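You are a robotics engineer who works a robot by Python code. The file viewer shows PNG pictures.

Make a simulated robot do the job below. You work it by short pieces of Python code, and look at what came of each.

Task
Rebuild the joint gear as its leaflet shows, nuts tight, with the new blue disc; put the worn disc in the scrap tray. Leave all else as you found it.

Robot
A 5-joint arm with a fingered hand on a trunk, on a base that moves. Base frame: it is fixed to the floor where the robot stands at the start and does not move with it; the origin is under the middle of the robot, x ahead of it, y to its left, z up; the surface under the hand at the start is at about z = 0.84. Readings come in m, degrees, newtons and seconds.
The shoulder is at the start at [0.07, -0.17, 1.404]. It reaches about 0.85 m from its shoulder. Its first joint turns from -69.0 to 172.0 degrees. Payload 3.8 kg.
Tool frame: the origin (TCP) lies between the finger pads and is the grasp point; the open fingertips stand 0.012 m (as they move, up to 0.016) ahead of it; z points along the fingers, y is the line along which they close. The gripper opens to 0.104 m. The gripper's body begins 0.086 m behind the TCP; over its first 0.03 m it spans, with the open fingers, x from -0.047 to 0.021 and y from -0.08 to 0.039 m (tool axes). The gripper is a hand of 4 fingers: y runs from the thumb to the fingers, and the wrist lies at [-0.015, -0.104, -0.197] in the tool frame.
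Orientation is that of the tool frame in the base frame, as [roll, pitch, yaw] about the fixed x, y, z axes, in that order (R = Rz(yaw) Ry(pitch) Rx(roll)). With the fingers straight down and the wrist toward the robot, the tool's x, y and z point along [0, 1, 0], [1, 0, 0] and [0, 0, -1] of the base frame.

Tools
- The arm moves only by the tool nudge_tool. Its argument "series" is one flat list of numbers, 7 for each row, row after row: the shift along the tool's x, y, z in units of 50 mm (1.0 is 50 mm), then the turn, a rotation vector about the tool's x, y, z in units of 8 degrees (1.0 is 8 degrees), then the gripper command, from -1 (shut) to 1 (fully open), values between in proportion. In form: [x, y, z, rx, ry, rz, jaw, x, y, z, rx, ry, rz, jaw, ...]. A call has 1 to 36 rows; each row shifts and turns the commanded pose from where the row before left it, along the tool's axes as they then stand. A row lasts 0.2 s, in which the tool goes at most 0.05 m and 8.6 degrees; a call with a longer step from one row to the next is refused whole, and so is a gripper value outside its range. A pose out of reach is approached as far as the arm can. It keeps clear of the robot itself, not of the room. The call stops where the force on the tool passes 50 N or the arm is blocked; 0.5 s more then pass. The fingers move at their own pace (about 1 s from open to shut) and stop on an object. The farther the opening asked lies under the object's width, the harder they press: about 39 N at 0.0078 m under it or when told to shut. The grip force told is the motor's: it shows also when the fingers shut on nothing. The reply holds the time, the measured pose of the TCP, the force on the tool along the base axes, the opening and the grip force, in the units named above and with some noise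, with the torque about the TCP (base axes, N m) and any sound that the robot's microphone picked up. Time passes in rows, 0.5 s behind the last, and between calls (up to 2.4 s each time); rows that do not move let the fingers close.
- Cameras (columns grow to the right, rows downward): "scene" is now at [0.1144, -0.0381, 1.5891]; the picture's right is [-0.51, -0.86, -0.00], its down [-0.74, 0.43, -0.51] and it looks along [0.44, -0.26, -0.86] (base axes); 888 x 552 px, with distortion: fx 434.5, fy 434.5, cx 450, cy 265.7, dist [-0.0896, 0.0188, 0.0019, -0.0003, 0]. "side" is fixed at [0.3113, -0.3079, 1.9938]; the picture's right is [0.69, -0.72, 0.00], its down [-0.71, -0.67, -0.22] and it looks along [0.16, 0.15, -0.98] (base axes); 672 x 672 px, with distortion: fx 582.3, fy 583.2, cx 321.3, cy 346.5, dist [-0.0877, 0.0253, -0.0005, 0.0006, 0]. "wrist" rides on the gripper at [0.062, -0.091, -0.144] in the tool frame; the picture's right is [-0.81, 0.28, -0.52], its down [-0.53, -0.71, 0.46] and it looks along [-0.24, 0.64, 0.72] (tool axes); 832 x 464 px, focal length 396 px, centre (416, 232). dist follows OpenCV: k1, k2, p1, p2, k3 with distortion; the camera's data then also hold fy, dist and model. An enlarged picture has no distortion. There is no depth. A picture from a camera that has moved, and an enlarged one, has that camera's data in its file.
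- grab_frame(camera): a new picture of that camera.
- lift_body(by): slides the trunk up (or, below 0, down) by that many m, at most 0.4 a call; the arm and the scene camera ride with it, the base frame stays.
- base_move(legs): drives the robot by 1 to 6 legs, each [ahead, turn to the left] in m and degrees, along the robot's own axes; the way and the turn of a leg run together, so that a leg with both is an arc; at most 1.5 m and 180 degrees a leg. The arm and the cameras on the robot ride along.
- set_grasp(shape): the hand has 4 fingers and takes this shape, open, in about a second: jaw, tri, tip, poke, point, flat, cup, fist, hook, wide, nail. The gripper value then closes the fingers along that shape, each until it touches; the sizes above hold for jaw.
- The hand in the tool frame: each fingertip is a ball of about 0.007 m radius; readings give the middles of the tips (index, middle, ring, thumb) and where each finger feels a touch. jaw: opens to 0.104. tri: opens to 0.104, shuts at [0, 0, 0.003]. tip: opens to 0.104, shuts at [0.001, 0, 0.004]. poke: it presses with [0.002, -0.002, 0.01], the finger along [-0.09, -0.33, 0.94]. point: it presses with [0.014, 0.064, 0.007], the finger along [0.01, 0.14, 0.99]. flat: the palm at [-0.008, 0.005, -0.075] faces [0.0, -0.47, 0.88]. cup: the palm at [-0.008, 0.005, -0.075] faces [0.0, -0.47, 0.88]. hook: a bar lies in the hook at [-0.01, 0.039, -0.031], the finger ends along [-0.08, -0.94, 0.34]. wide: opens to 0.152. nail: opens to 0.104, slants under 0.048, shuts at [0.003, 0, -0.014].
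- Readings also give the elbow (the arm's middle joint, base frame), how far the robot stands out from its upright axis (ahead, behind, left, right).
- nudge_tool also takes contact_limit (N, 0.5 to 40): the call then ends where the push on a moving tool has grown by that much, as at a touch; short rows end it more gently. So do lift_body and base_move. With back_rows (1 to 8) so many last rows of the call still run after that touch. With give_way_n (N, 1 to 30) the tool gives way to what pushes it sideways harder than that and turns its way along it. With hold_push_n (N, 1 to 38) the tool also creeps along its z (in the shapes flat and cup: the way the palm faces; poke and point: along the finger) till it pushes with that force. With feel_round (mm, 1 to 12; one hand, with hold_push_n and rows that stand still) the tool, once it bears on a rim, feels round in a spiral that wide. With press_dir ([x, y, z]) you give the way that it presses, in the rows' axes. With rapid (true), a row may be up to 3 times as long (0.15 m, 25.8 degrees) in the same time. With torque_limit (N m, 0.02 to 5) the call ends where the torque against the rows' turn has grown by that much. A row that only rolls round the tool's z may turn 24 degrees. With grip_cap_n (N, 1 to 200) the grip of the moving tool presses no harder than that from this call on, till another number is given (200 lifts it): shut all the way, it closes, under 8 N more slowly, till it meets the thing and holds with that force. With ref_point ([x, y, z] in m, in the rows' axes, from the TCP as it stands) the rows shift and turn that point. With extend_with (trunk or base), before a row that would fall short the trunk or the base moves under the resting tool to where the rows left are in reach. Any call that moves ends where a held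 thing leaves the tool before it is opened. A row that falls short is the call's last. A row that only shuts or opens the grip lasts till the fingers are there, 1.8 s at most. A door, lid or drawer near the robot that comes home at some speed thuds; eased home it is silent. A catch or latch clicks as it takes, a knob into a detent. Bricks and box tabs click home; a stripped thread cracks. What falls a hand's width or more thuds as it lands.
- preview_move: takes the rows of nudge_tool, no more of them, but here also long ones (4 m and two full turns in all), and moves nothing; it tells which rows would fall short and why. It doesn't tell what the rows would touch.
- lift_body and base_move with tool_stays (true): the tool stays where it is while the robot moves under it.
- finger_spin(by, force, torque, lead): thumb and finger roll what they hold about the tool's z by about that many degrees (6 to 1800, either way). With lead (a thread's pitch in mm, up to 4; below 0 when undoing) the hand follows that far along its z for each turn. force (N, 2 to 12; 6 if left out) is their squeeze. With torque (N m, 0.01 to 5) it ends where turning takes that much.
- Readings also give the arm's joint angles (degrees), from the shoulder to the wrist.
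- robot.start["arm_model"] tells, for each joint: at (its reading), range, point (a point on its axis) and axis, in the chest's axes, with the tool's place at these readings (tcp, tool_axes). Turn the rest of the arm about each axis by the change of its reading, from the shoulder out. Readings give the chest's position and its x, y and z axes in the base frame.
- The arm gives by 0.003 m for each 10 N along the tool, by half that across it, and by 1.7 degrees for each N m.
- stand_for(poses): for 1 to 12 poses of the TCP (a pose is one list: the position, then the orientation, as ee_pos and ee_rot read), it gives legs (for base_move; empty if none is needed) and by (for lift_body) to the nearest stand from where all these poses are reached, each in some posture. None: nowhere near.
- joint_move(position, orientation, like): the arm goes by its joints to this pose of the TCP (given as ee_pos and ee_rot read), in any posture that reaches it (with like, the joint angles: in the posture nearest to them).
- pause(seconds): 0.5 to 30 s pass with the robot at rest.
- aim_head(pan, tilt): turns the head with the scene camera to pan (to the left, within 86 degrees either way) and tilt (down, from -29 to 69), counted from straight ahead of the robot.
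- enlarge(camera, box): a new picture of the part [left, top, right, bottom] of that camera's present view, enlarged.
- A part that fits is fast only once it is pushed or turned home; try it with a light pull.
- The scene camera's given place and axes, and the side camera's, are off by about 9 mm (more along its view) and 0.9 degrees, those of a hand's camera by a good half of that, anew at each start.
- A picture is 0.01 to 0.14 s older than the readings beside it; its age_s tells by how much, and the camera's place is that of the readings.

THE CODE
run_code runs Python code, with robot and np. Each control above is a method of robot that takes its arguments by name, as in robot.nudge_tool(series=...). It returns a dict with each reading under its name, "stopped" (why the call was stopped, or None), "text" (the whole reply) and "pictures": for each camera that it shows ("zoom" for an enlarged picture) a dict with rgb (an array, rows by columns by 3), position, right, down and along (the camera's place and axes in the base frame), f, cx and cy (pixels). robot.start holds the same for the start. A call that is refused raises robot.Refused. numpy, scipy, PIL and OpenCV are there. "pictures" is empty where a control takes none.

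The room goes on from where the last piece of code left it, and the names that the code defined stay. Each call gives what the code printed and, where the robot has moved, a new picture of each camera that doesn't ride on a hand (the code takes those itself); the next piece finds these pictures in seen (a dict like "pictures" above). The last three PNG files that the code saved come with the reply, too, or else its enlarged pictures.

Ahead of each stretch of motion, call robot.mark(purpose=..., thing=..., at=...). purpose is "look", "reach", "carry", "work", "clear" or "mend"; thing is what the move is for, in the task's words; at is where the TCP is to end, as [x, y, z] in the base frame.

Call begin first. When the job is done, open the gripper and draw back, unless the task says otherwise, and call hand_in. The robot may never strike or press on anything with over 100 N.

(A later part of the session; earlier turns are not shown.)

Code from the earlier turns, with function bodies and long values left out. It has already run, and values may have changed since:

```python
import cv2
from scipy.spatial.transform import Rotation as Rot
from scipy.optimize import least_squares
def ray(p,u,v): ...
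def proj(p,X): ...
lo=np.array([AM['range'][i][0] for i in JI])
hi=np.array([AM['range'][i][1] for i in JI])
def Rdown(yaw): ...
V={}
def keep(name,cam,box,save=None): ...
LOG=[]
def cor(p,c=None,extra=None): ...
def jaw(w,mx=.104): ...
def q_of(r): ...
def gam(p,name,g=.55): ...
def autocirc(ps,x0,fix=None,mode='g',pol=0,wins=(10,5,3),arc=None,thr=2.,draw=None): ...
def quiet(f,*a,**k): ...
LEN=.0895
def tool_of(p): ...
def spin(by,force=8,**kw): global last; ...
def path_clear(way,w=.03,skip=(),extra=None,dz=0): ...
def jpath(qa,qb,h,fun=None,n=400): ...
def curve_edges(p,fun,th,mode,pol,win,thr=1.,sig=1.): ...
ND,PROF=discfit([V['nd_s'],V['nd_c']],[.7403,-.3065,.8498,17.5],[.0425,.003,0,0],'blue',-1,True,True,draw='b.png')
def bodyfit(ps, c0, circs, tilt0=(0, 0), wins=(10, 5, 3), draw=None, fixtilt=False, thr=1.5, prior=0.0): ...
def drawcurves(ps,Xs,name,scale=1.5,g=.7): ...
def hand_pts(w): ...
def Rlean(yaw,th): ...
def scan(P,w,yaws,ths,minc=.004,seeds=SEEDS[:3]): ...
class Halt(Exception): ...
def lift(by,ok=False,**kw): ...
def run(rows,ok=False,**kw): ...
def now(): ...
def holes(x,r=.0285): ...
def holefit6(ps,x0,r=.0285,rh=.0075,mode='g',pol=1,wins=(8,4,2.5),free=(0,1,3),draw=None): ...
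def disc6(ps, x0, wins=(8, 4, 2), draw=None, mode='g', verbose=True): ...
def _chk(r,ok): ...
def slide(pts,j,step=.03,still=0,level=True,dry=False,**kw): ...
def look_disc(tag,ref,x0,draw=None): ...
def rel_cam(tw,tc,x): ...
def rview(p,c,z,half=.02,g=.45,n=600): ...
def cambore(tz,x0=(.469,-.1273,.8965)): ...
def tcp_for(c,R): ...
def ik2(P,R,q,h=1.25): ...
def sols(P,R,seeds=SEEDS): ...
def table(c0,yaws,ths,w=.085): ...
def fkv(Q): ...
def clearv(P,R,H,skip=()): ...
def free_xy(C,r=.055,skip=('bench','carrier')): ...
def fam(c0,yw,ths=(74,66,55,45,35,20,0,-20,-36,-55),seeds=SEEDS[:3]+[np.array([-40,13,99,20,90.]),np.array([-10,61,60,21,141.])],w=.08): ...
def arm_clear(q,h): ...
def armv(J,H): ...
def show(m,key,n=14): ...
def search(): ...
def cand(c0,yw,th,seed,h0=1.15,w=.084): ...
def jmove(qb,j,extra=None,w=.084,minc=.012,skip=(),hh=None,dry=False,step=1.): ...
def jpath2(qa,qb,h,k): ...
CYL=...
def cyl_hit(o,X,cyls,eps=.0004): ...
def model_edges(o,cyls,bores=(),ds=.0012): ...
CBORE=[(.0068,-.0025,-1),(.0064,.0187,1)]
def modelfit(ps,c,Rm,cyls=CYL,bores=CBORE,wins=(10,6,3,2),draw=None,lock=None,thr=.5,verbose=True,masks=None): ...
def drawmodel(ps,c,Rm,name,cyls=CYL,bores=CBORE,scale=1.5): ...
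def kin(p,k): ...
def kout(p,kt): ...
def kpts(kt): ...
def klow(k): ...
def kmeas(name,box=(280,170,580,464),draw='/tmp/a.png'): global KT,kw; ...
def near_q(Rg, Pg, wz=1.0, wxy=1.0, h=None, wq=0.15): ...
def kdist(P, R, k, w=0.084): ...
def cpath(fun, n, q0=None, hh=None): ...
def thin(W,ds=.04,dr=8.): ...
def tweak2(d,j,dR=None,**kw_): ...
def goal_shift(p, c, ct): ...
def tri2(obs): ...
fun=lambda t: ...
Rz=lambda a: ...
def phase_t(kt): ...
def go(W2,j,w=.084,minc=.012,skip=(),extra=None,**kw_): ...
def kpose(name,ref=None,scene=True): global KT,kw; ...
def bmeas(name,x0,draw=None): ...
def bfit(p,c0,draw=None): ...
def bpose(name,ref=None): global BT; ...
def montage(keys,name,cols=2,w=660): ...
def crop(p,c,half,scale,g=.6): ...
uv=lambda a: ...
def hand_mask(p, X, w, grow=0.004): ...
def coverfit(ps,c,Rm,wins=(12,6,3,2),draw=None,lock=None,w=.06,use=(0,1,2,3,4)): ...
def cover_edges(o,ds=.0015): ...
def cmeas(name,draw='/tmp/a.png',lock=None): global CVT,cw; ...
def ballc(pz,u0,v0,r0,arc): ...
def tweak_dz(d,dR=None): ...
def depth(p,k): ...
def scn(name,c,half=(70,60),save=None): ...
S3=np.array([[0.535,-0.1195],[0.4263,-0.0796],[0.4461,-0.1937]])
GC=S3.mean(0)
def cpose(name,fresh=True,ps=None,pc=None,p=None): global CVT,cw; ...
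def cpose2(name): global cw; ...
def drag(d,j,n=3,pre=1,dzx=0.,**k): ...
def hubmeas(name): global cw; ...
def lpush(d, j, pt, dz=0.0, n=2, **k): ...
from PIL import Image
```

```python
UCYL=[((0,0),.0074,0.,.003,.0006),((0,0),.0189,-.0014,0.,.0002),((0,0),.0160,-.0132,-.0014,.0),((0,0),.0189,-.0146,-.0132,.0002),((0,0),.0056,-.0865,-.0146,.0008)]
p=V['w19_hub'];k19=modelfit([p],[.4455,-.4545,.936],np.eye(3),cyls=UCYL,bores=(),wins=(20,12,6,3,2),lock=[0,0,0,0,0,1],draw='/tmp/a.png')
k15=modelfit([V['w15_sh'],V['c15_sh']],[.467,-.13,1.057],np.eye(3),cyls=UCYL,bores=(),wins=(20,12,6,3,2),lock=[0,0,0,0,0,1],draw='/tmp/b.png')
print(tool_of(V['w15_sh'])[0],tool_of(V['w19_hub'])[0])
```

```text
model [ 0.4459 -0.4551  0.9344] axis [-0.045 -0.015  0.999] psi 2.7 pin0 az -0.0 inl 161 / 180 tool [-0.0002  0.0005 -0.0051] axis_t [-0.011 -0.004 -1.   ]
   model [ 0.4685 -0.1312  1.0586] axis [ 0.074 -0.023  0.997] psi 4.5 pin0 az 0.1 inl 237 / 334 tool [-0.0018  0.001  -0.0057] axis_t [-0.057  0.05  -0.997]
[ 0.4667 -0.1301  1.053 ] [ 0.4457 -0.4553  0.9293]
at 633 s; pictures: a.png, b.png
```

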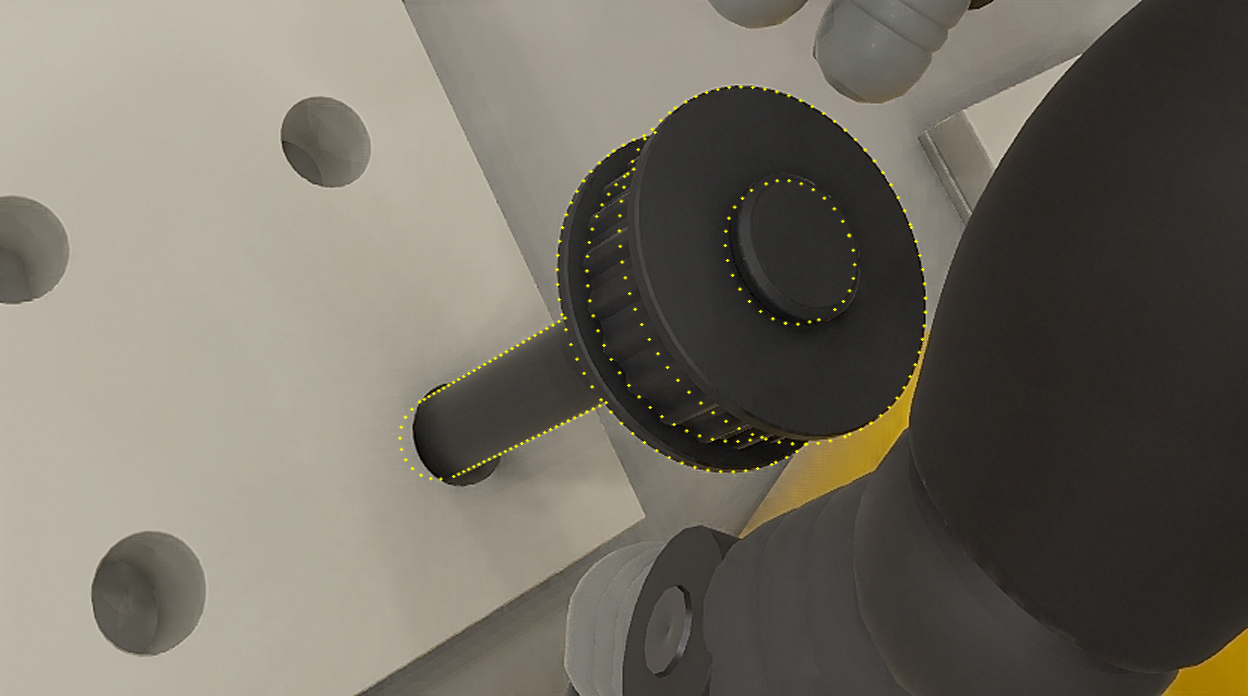

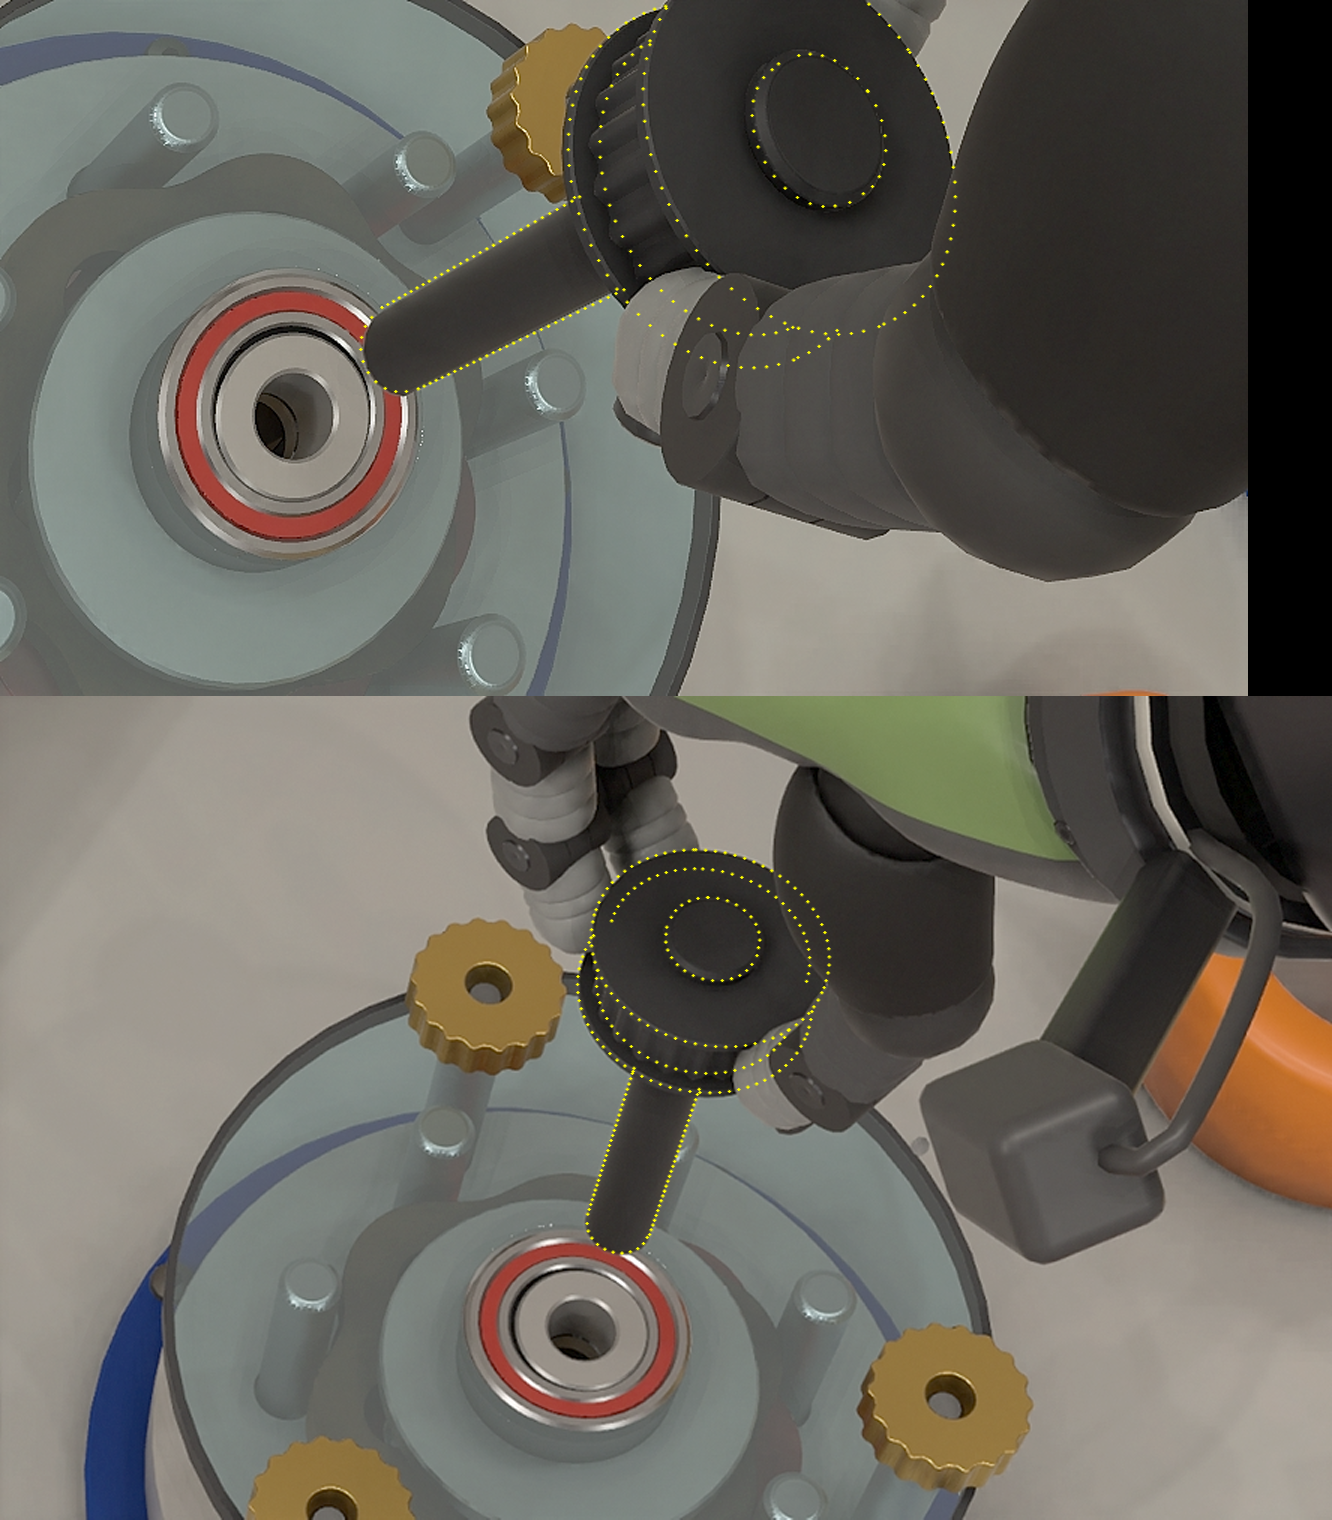

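```python
def Raxis(yaw,a):
    a=np.array(a,float)/np.linalg.norm(a);return Rot.align_vectors([a],[[0,0,1.]])[0].as_matrix()@Rdown(yaw)
ku=k19
def unit_goal(k,yaw=144,dz=.0040):
    R=Raxis(yaw,k[1][:,2]);P=k[0]-k[1][:,2]*dz-R@np.array([.001,0,0]);return P,R
Pg,Rg=unit_goal(ku);qg,hg,e=ik2(Pg,Rg,np.array([-56.2,70,55.5,46,52.7]),1.43);print(Pg,qg,hg,e)
hh=min(1.485,hg+.052);h0=last['chest position'][2]
W=jpath(q_of(last),qg,hh);print(len(W),path_clear(W,.07),[arm_clear(q_of(last)+(qg-q_of(last))*t,hh) for t in np.linspace(0,1,6)],np.array([w[0] for w in W]).round(3))
```

```text
[ 0.4469 -0.4557  0.9304] [-57.4661  71.7885  54.1151  50.3606  51.3702] 1.416587041932617 2.992214697730258e-13
12 {'unit': 0.034} [(0.27, 'leaflet'), (0.277, 'gear'), (0.264, 'unit'), (0.217, 'unit'), (0.193, 'unit'), (0.198, 'unit')] [[ 0.494 -0.079  1.09 ]
 [ 0.514 -0.109  1.076]
 [ 0.529 -0.142  1.062]
 [ 0.539 -0.178  1.05 ]
 [ 0.543 -0.214  1.038]
 [ 0.543 -0.252  1.026]
 [ 0.537 -0.289  1.016]
 [ 0.526 -0.326  1.007]
 [ 0.511 -0.361  0.999]
 [ 0.493 -0.394  0.992]
 [ 0.472 -0.426  0.987]
 [ 0.447 -0.456  0.982]]
at 633 s; pictures: none, as the robot has not moved
```

```python
robot.mark(purpose='reach',thing='pulley with its shaft',at=[float(v) for v in Pg])
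lift(hh-h0)
W=jpath(q_of(last),qg,last['chest position'][2]);n=len(W)
go(W,[jaw(.095+(.056-.095)*min(1,i/6)) for i in range(n)],w=.07)
p=keep('u1w','wrist',(250,160,570,400));ku=modelfit([p],ku[0],ku[1],cyls=UCYL,bores=(),wins=(20,12,6,3,2),lock=[0,0,0,0,0,1],draw='/tmp/a.png')
gam(keep('u1s','side',(262,306,358,402)),'/tmp/b.png',.7);gam(keep('u1sz','side',(297,340,325,368)),'/tmp/c.png',.5)
```

```text
clock: 634.3 | ee_pos: [0.493, -0.0794, 1.0893] | ee_rot: [179.9, -0.2, 158.1] | wrist_force: [0.7, -0.4, -0.2] | moment: [0.01, 0.01, 0.01] | finger_gap: 0.0954 | grasp_force: 0.1 | fingertips: [[-0.0002, 0.0526, 0.0032], [-0.0086, -0.0038, -0.0461], [-0.0259, -0.0065, -0.0564], [-0.0005, -0.0542, 0.0033]] | joint angles: [-51.4, 109.2, 0.0, 117.3, 0.0, -3.9, 78.9] | chest position: [0.001, -0.0, 1.4685]
   path 11 {'unit': 0.034} end [ 0.4469 -0.4557  0.9823]
clock: 637.0 | ee_pos: [0.4476, -0.4559, 0.9818] | ee_rot: [177.4, 1.9, 144.0] | wrist_force: [0.3, 0.5, -0.6] | moment: [-0.02, 0.01, 0.01] | finger_gap: 0.0558 | grasp_force: 0.1 | fingertips: [[-0.0001, 0.0346, 0.0035], [-0.0086, -0.0038, -0.0461], [-0.0243, -0.0068, -0.055], [-0.001, -0.0364, 0.0036]] | joint angles: [-57.2, 71.6, 0.0, 54.2, 0.0, 50.3, 51.0] | joints allow a turn about the tool's z of: [0.0, 0.0] | chest position: [-0.0004, -0.0003, 1.4701]
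   model [ 0.447  -0.455   0.9349] axis [-0.051 -0.023  0.998] psi 3.2 pin0 az -0.0 inl 163 / 177 tool [ 0.0025 -0.001   0.0451] axis_t [-0.003 -0.003 -1.   ]
at 637 s; pictures: scene, side, a.png, b.png, c.png
```

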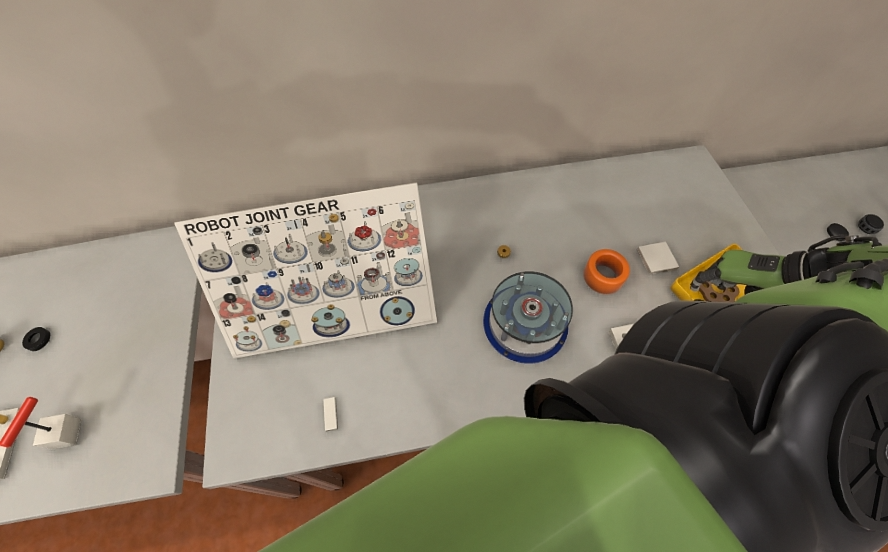

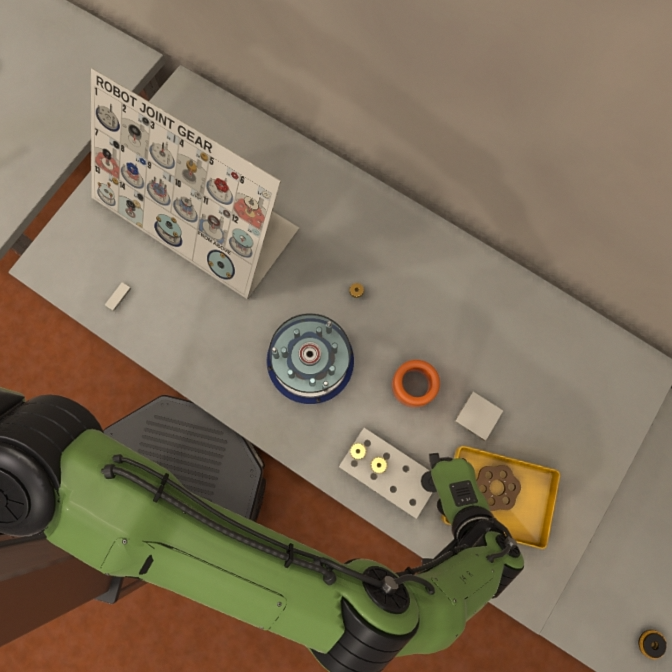

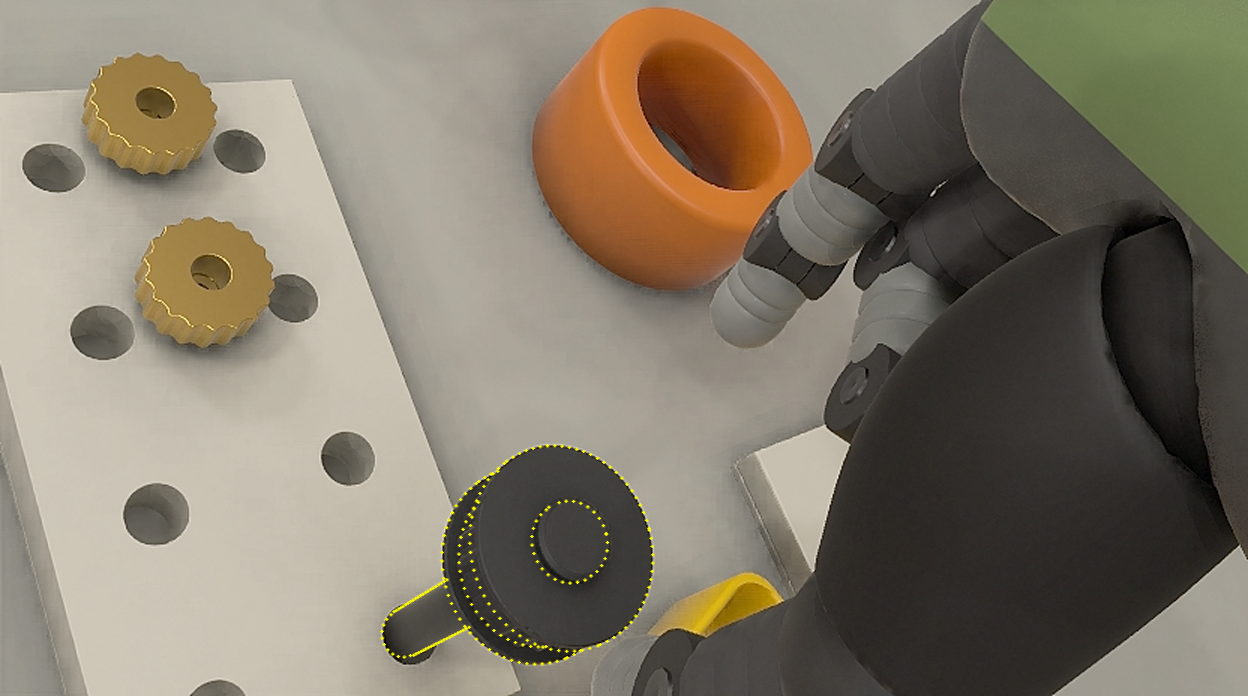

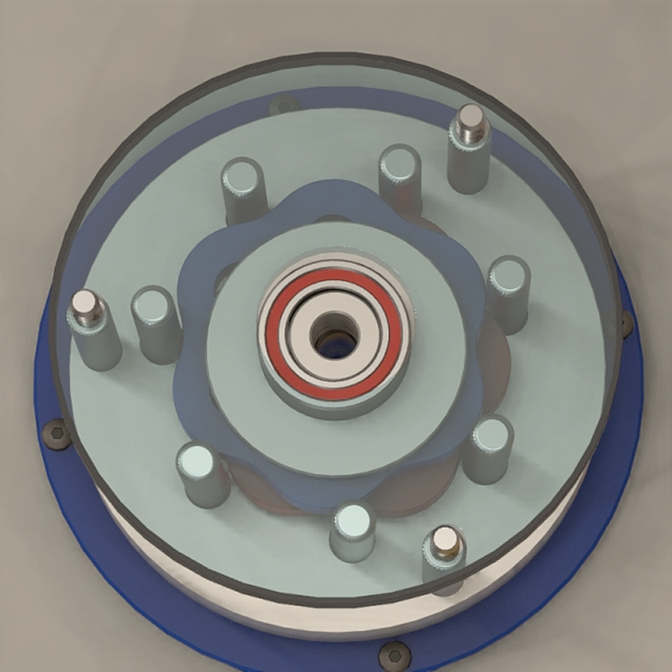

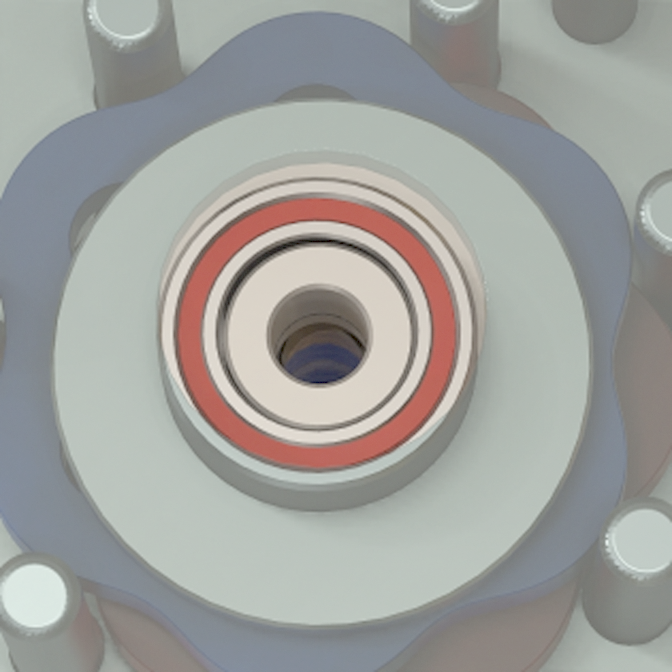

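```python
gam(keep('u1sb','side',(303,347,317,361)),'/tmp/c.png',.45)
print([ (k,np.asarray(V[k]['rgb']).shape,round(V[k]['f'])) for k in V if V[k].get('cam')=='side'][-45:])
ims=[crop(V[k],[*GC,.9],110*V[k]['f']/4080,330/(110*V[k]['f']/4080),.5)[0] for k in ['g24s','g39s','g40s','u1s']]
ims=[cv2.resize(i,(660,660)) for i in ims]
Image.fromarray(np.vstack([np.hstack(ims[:2]),np.hstack(ims[2:])])).save('/tmp/a.png')
```

```text
[('cv1s', (672, 672, 3), 2416), ('cv2s', (672, 672, 3), 2416), ('cv3s', (672, 672, 3), 2416), ('cv4s', (672, 672, 3), 2416), ('g1s', (672, 672, 3), 4071), ('lf', (672, 672, 3), 1569), ('nd_s', (672, 672, 3), 6007), ('g2s', (672, 672, 3), 4071), ('g3s', (672, 672, 3), 4071), ('m1s', (672, 672, 3), 2585), ('m2s', (672, 672, 3), 2585), ('r1s', (672, 672, 3), 4071), ('r2s', (672, 672, 3), 4071), ('r3s', (672, 672, 3), 4071), ('k1s', (672, 672, 3), 7506), ('g4s', (672, 672, 3), 4071), ('k16s', (672, 672, 3), 4544), ('k17s', (672, 672, 3), 4544), ('k22s', (672, 672, 3), 4272), ('k23s', (672, 672, 3), 4272), ('g24s', (672, 672, 3), 6984), ('b0s', (672, 672, 3), 8421), ('g39s', (672, 672, 3), 6984), ('cv0s', (672, 672, 3), 3947), ('g40s', (672, 672, 3), 5141), ('cv18s', (672, 672, 3), 4071), ('cv19s', (672, 672, 3), 4071), ('cv20s', (672, 672, 3), 4071), ('cv21s', (672, 672, 3), 4071), ('cv22s', (672, 672, 3), 4071), ('cv23s', (672, 672, 3), 4071), ('cv24s', (672, 672, 3), 4071), ('cv25s', (672, 672, 3), 4071), ('cv26s', (672, 672, 3), 4071), ('cv27s', (672, 672, 3), 4071), ('cv28s', (672, 672, 3), 4071), ('cv29s', (672, 672, 3), 4071), ('cv30s', (672, 672, 3), 4071), ('cv31s', (672, 672, 3), 4071), ('cv32s', (672, 672, 3), 4071), ('cv33s', (672, 672, 3), 4071), ('cv34s', (672, 672, 3), 4071), ('u1s', (672, 672, 3), 4071), ('u1sz', (672, 672, 3), 8421), ('u1sb',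 (672, 672, 3), 8421)]
at 637 s; pictures: c.png, a.png
```

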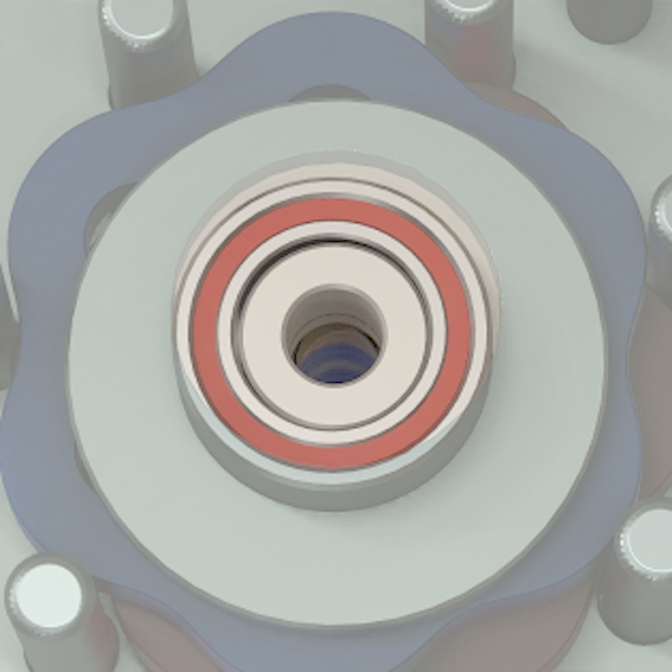

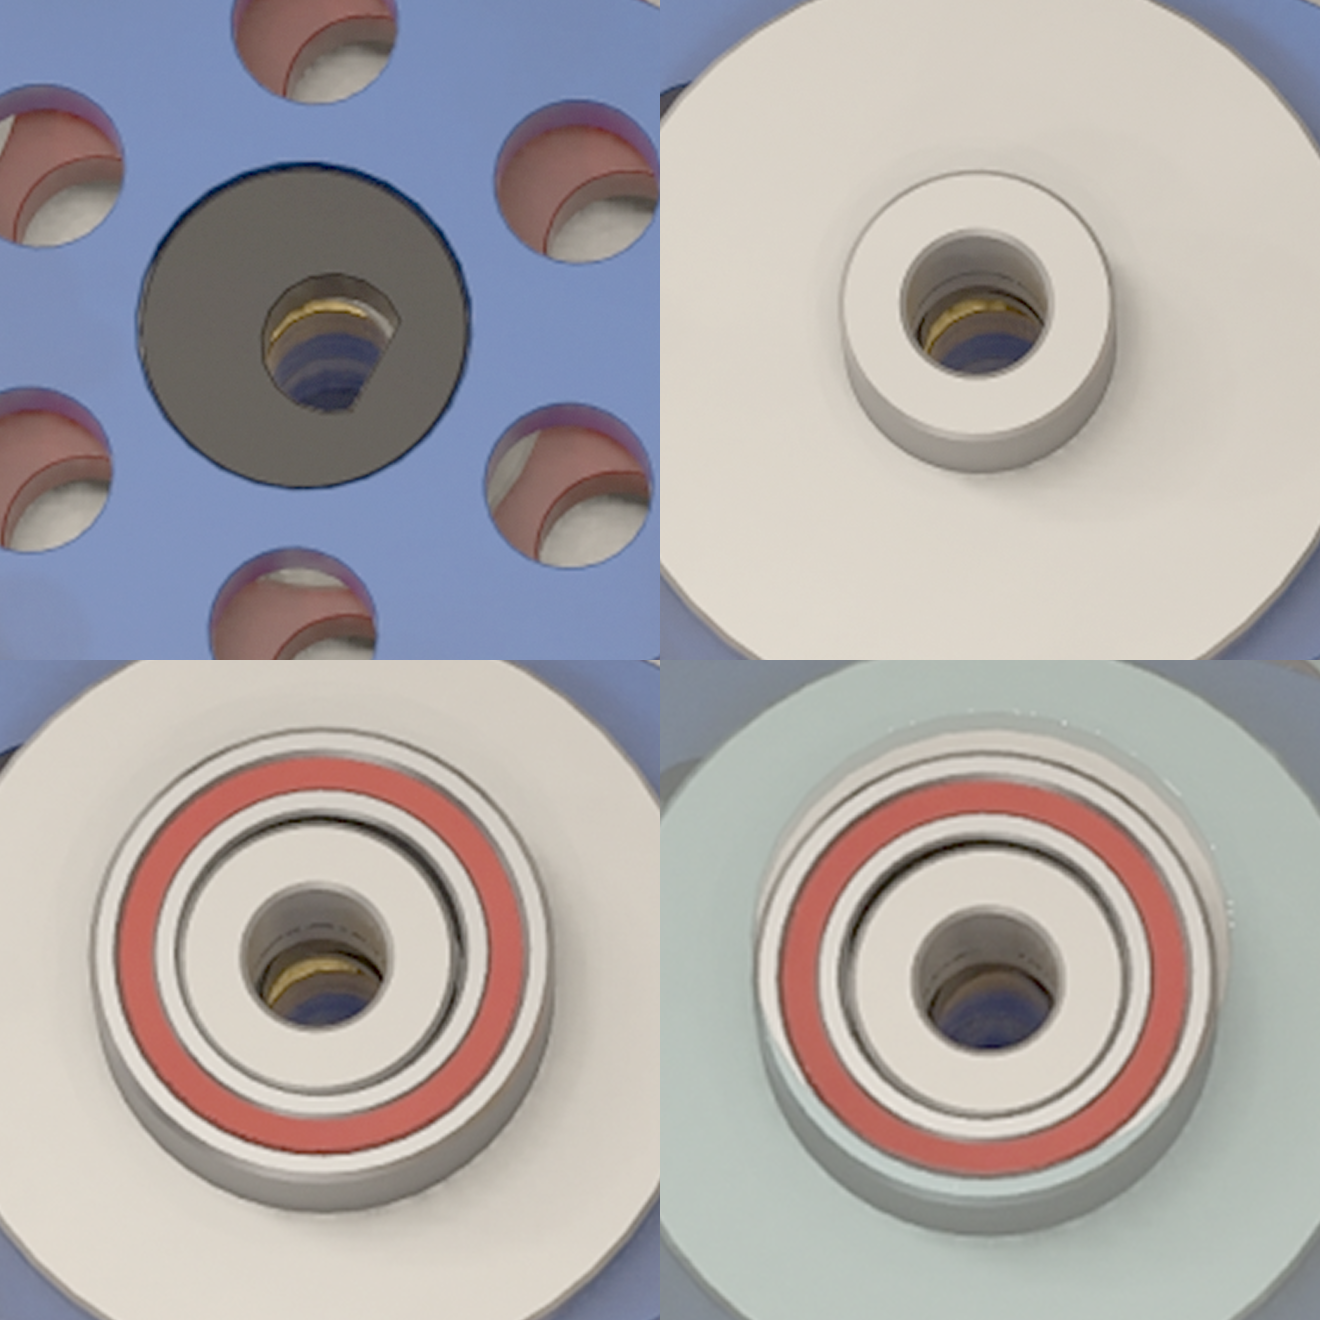

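```python
rad_=lambda t:PROF[0]+sum(PROF[k]*np.cos(6*k*t) for k in range(1,len(PROF)))
def outfit(ps,x0,mode='g',pol=0,wins=(10,5,3),th=None,draw=None,thr=.4):
    x=np.array(x0,float);th=np.linspace(0,2*np.pi,400,endpoint=False) if th is None else th
    for w in wins:
        O=[];D=[]
        fo=lambda t:np.c_[x[0]+rad_(t-np.radians(x[3]))*np.cos(t),x[1]+rad_(t-np.radians(x[3]))*np.sin(t),x[2]+0*t]
        for p in ps:
            q=cor(p)
            for u,v in curve_edges(p,fo,th,mode,pol,w,thr=thr):
                o,d=ray(q,u,v);O.append(o);D.append(d)
        O,D=map(np.array,(O,D));Q=(O+D*((x[2]-O[:,2])/D[:,2])[:,None])[:,:2]
        f=lambda y:(np.linalg.norm(Q-y[:2],axis=1)-rad_(np.arctan2(Q[:,1]-y[1],Q[:,0]-y[0])-np.radians(y[2])))*1000
        s=least_squares(f,x[[0,1,3]],x_scale=[.001,.001,1],loss='cauchy',f_scale=.02*w+.02);x[[0,1,3]]=s.x
    print('   outline',x.round(4),'rel',((x[:2]-GC)*1000).round(2),int((np.abs(s.fun)<.15).sum()),'/',len(s.fun))
    if draw: drawcurves(ps,[fo(np.linspace(0,2*np.pi,150))],draw)
    return x
xb0=disc6([V['g24s']],[.4686,-.1278,.896,0,0,0],wins=(30,15,8,4,2)) if False else None
best=[]
for ph in range(0,60,6):
    x=quiet(outfit,[V['g40s']],[.4686,-.1278,.896,ph]);best.append(x)
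print(np.array(best).round(4))
```

```text
[[ 0.4684 -0.1262  0.896  -1.4816]
 [ 0.4701 -0.1264  0.896   8.3715]
 [ 0.4703 -0.1267  0.896  12.4704]
 [ 0.4685 -0.1268  0.896  19.8678]
 [ 0.4677 -0.1262  0.896  24.6256]
 [ 0.4687 -0.1281  0.896  41.6536]
 [ 0.4687 -0.1281  0.896  41.6564]
 [ 0.4687 -0.1281  0.896  41.6587]
 [ 0.4687 -0.1281  0.896  41.6502]
 [ 0.4687 -0.1281  0.896  41.6583]]
at 637 s; pictures: none, as the robot has not moved
```

```python
xb0=outfit([V['g40s']],[.4686,-.128,.896,41.6])
xb1=outfit([V['u1s']],[.468,-.129,.896,41.6],wins=(14,8,4,2),draw='/tmp/a.png')
xb2=outfit([V['u1sz'],V['u1sb']],xb1,wins=(8,4,2))
# red disc: its visible lobes
for k in ('g40s','u1s'):
    for ph in (11.6,):
        xr=outfit([V[k]],[.4686,-.1343,.885,ph],mode='red',pol=-1,wins=(14,8,4,2),th=np.radians(np.linspace(-200,20,300)),thr=.5,draw='/tmp/b.png' if k=='u1s' else '/tmp/c.png')
```

```text
outline [ 0.4687 -0.1281  0.896  41.6562] rel [-0.48  2.79] 259 / 369
   outline [ 0.468  -0.1296  0.896  41.6299] rel [-1.13  1.37] 244 / 357
   outline [ 0.468  -0.1298  0.896  41.7214] rel [-1.09  1.17] 430 / 572
   outline [ 0.4686 -0.1347  0.885  11.9838] rel [-0.57 -3.73] 154 / 179
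   outline [ 0.4677 -0.1355  0.885  12.7688] rel [-1.45 -4.57] 95 / 156
at 637 s; pictures: a.png, c.png, b.png
```

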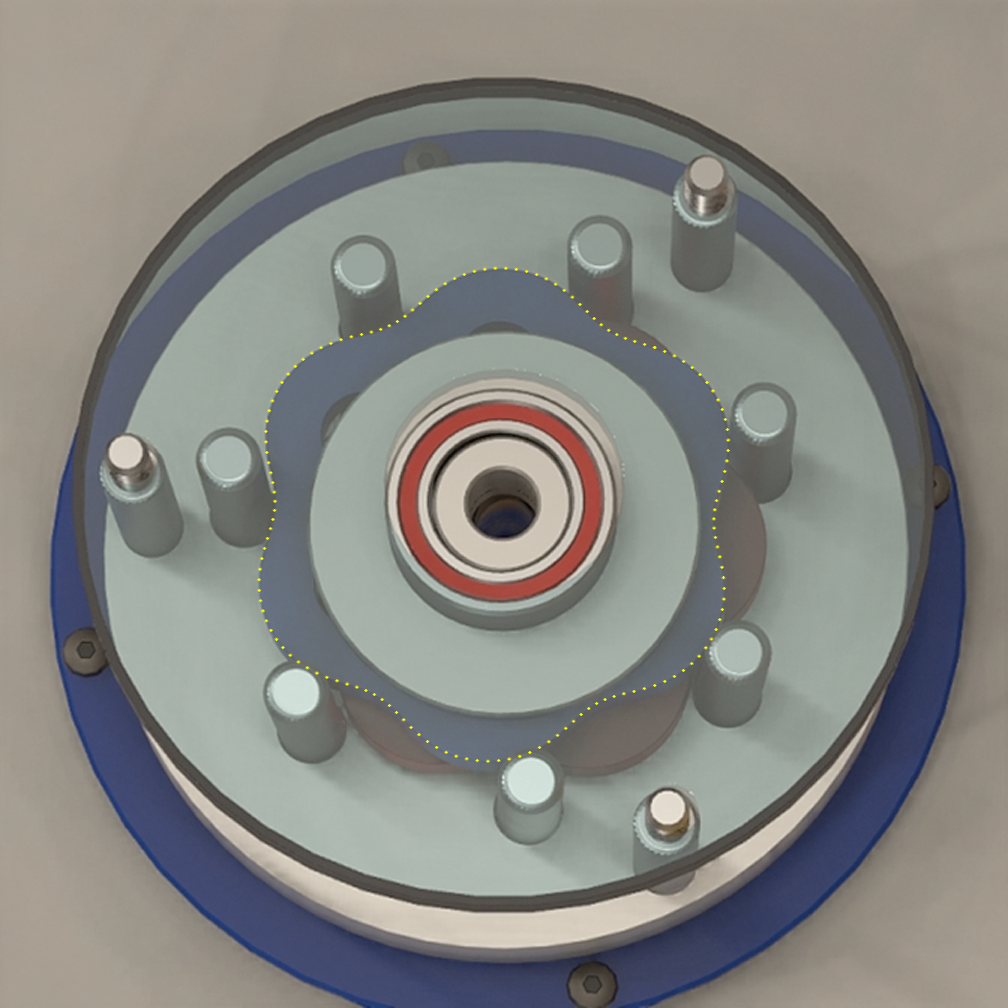

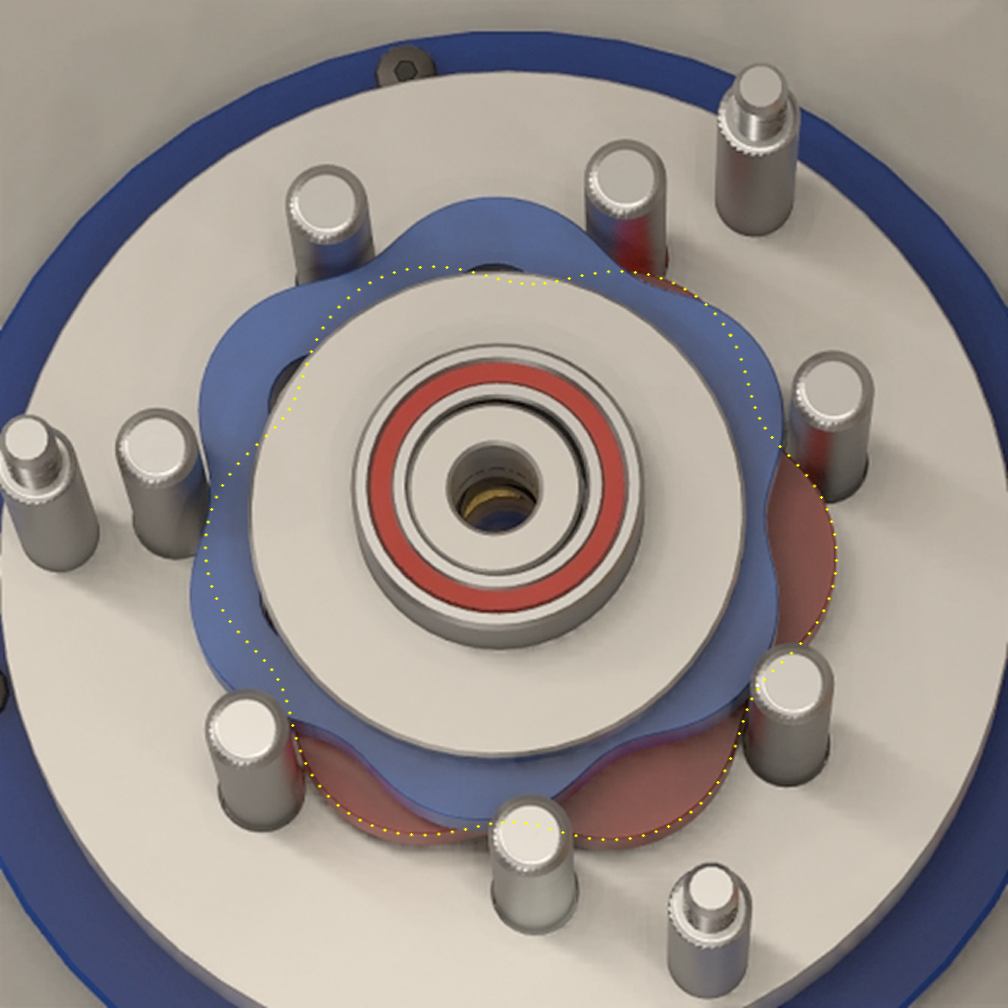

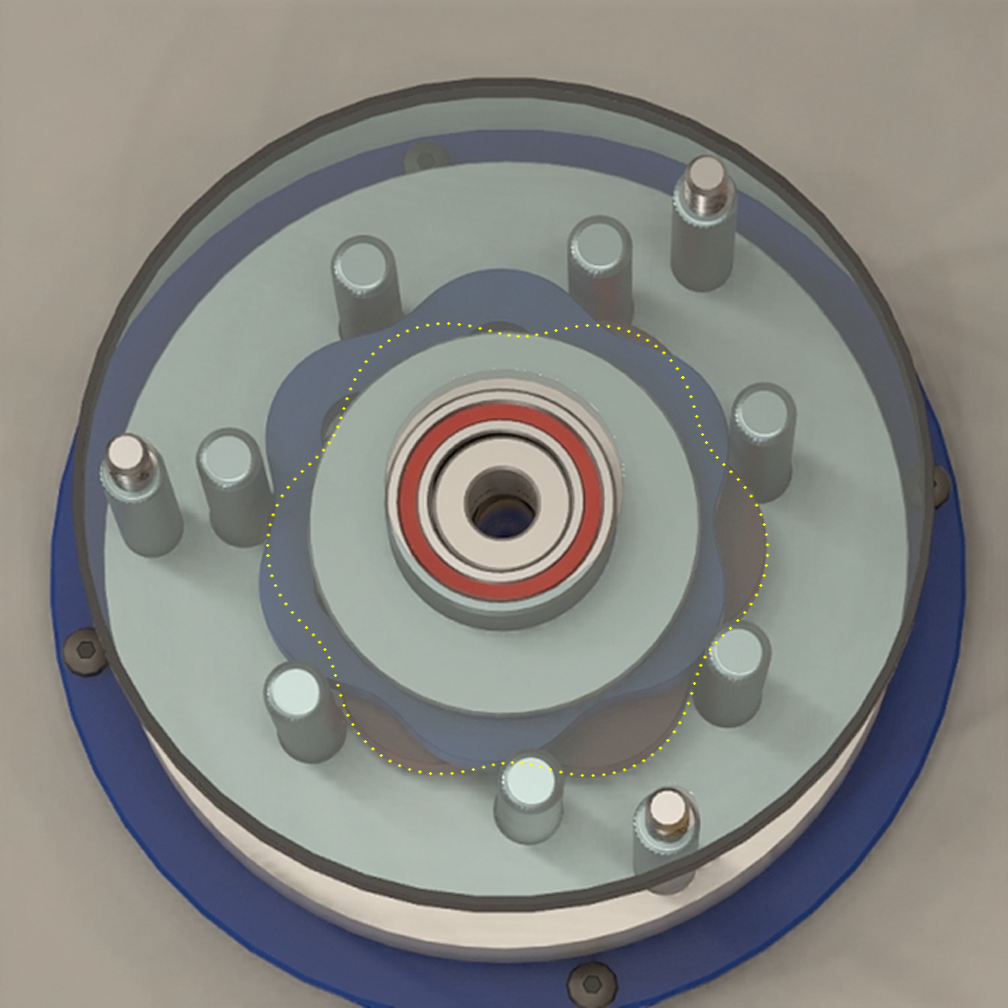

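```python
for k in ('g40s','g4s','u1s'):
    print(k);autocirc([V[k]],[*GC,.867,.0765],fix={2:.867},wins=(8,4,2))
    for s_ in S3: autocirc([V[k]],[*np.array(S3[s_] if isinstance(S3,dict) else s_)[:2],.9275,.0031],fix={2:.9275,3:.0031},wins=(6,3,2))
def avg(cam,box,n=8):
    ps=[robot.enlarge(camera=cam,box=[int(b) for b in box])['pictures']['zoom'] for i in range(n)];p=dict(ps[0]);p['cam']=cam
    p['rgb']=np.mean([np.asarray(x['rgb']).astype(float) for x in ps],0).astype(np.uint8)
    for k in ('position','right','down','along'): p[k]=np.mean([x[k] for x in ps],0)
    return p
V['u1sa']=avg('side',(287,331,333,377),8)
def borepic(p,cs,half=.010,g=.45,N=660):
    q=cor(p);s=p['f']/np.linalg.norm(np.array(q['position'])-[*GC,.9]);im,M=crop(p,[*GC,.903],half*s,N/2/(half*s),g);im=cv2.resize(im,(N,N))
    for (c,r,col) in cs:
        for u in proj(q,np.array(c)+np.c_[r*np.cos(np.linspace(0,6.283,60)),r*np.sin(np.linspace(0,6.283,60)),np.zeros(60)]):
            cv2.circle(im,tuple(int(round(a*16)) for a in M@np.r_[u,1]),14,col,-1,cv2.LINE_AA,4)
    return im
cs=[([*GC,.896],.006,(255,255,0)),([*GC,.885],.006,(0,255,0))]
Image.fromarray(np.vstack([np.hstack([borepic(V['g24s'],cs),borepic(V['g39s'],cs)]),np.hstack([borepic(V['u1sa'],[]),borepic(V['u1sa'],cs)])])).save('/tmp/a.png')
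```

```text
g40s
   circ [ 0.4685 -0.1314  0.867   0.0754] inliers 76 / 82
   circ [ 0.5349 -0.1195  0.9275  0.0031] inliers 67 / 116
   circ [ 0.4263 -0.0794  0.9275  0.0031] inliers 67 / 104
   circ [ 0.4462 -0.1937  0.9275  0.0031] inliers 91 / 120
g4s
   circ [ 0.4685 -0.1313  0.867   0.0754] inliers 63 / 76
   circ [ 0.5348 -0.1194  0.9275  0.0031] inliers 62 / 112
   circ [ 0.4263 -0.0794  0.9275  0.0031] inliers 72 / 111
   circ [ 0.4473 -0.1943  0.9275  0.0031] inliers 31 / 43
u1s
   circ [ 0.4685 -0.1313  0.867   0.0753] inliers 102 / 109
   circ [ 0.5351 -0.1195  0.9275  0.0031] inliers 70 / 120
   circ [ 0.4262 -0.0795  0.9275  0.0031] inliers 99 / 120
   circ [ 0.4461 -0.1937  0.9275  0.0031] inliers 81 / 120
at 637 s; pictures: a.png
```

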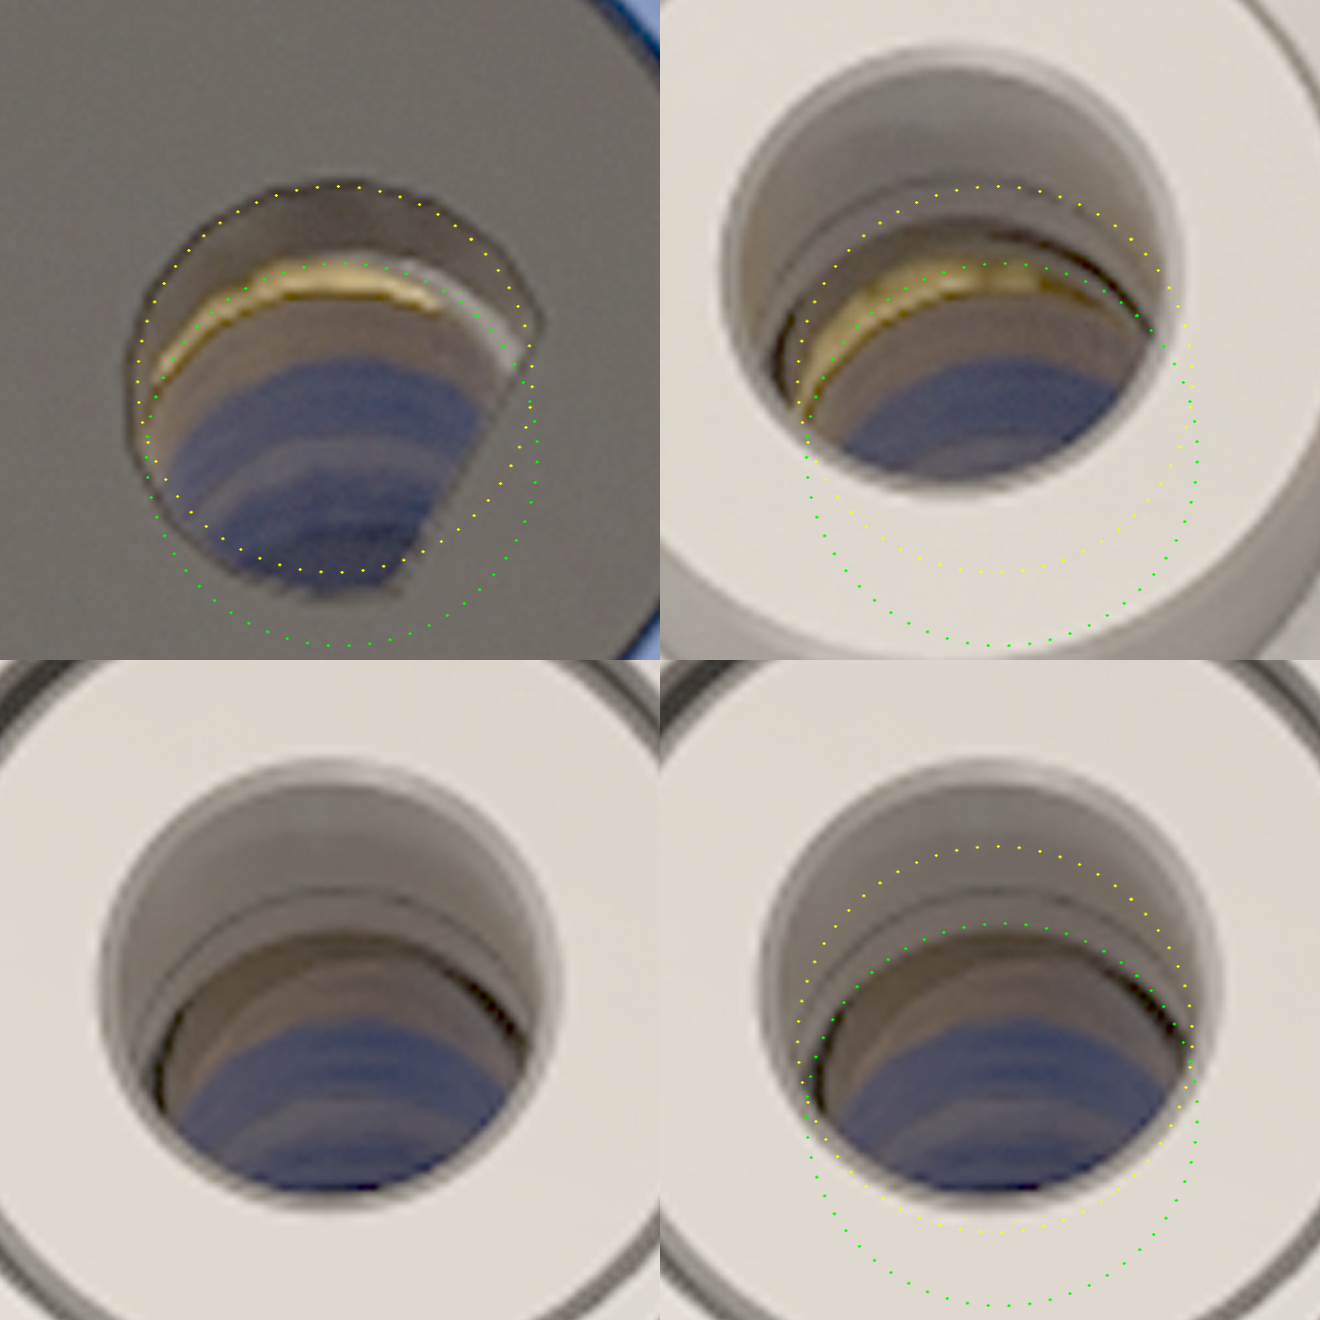

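```python
bl=lambda a:(a[...,2]-a[...,0])
lum=lambda a:np.log(a.mean(2)+3)*60
res={}
for k,c0 in (('g24s',(.4693,-.1308)),('g39s',(.4693,-.1308)),('u1sa',(.4690,-.1325))):
    print(k)
    a=autocirc([V[k]],[*c0,.8855,.0061],fix={2:.8855,3:.0061},mode=lum,pol=-1,wins=(4,3,2),arc=(20,115),thr=.4)
    b=autocirc([V[k]],[.4685,-.1315,.872,.0061],fix={2:.872,3:.0061},mode=bl,pol=-1,wins=(6,3,2),arc=(-5,100),thr=.3)
    res[k]=(a,b);print(((a[:2]-GC)*1000).round(2),((b[:2]-GC)*1000).round(2))
f_=lambda k:borepic(V[k],[(res[k][0][:3],.0061,(255,255,0)),(res[k][1][:3],.0061,(0,255,0))])
Image.fromarray(np.vstack([np.hstack([f_('g24s'),f_('g39s')]),np.hstack([f_('u1sa'),borepic(V['u1sa'],[],g=.3)])])).save('/tmp/a.png')
```

```text
g24s
   circ [ 0.4692 -0.1309  0.8855  0.0061] inliers 84 / 118
   circ [ 0.4688 -0.131   0.872   0.0061] inliers 120 / 120
[0.09 0.04] [-0.28 -0.09]
g39s
   circ [ 0.4692 -0.1305  0.8855  0.0061] inliers 90 / 104
   circ [ 0.4689 -0.1311  0.872   0.0061] inliers 110 / 117
[0.02 0.48] [-0.23 -0.13]
u1sa
   circ [ 0.4689 -0.1326  0.8855  0.0061] inliers 113 / 119
   circ [ 0.4689 -0.1311  0.872   0.0061] inliers 120 / 120
[-0.25 -1.68] [-0.24 -0.22]
at 637 s; pictures: a.png
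```

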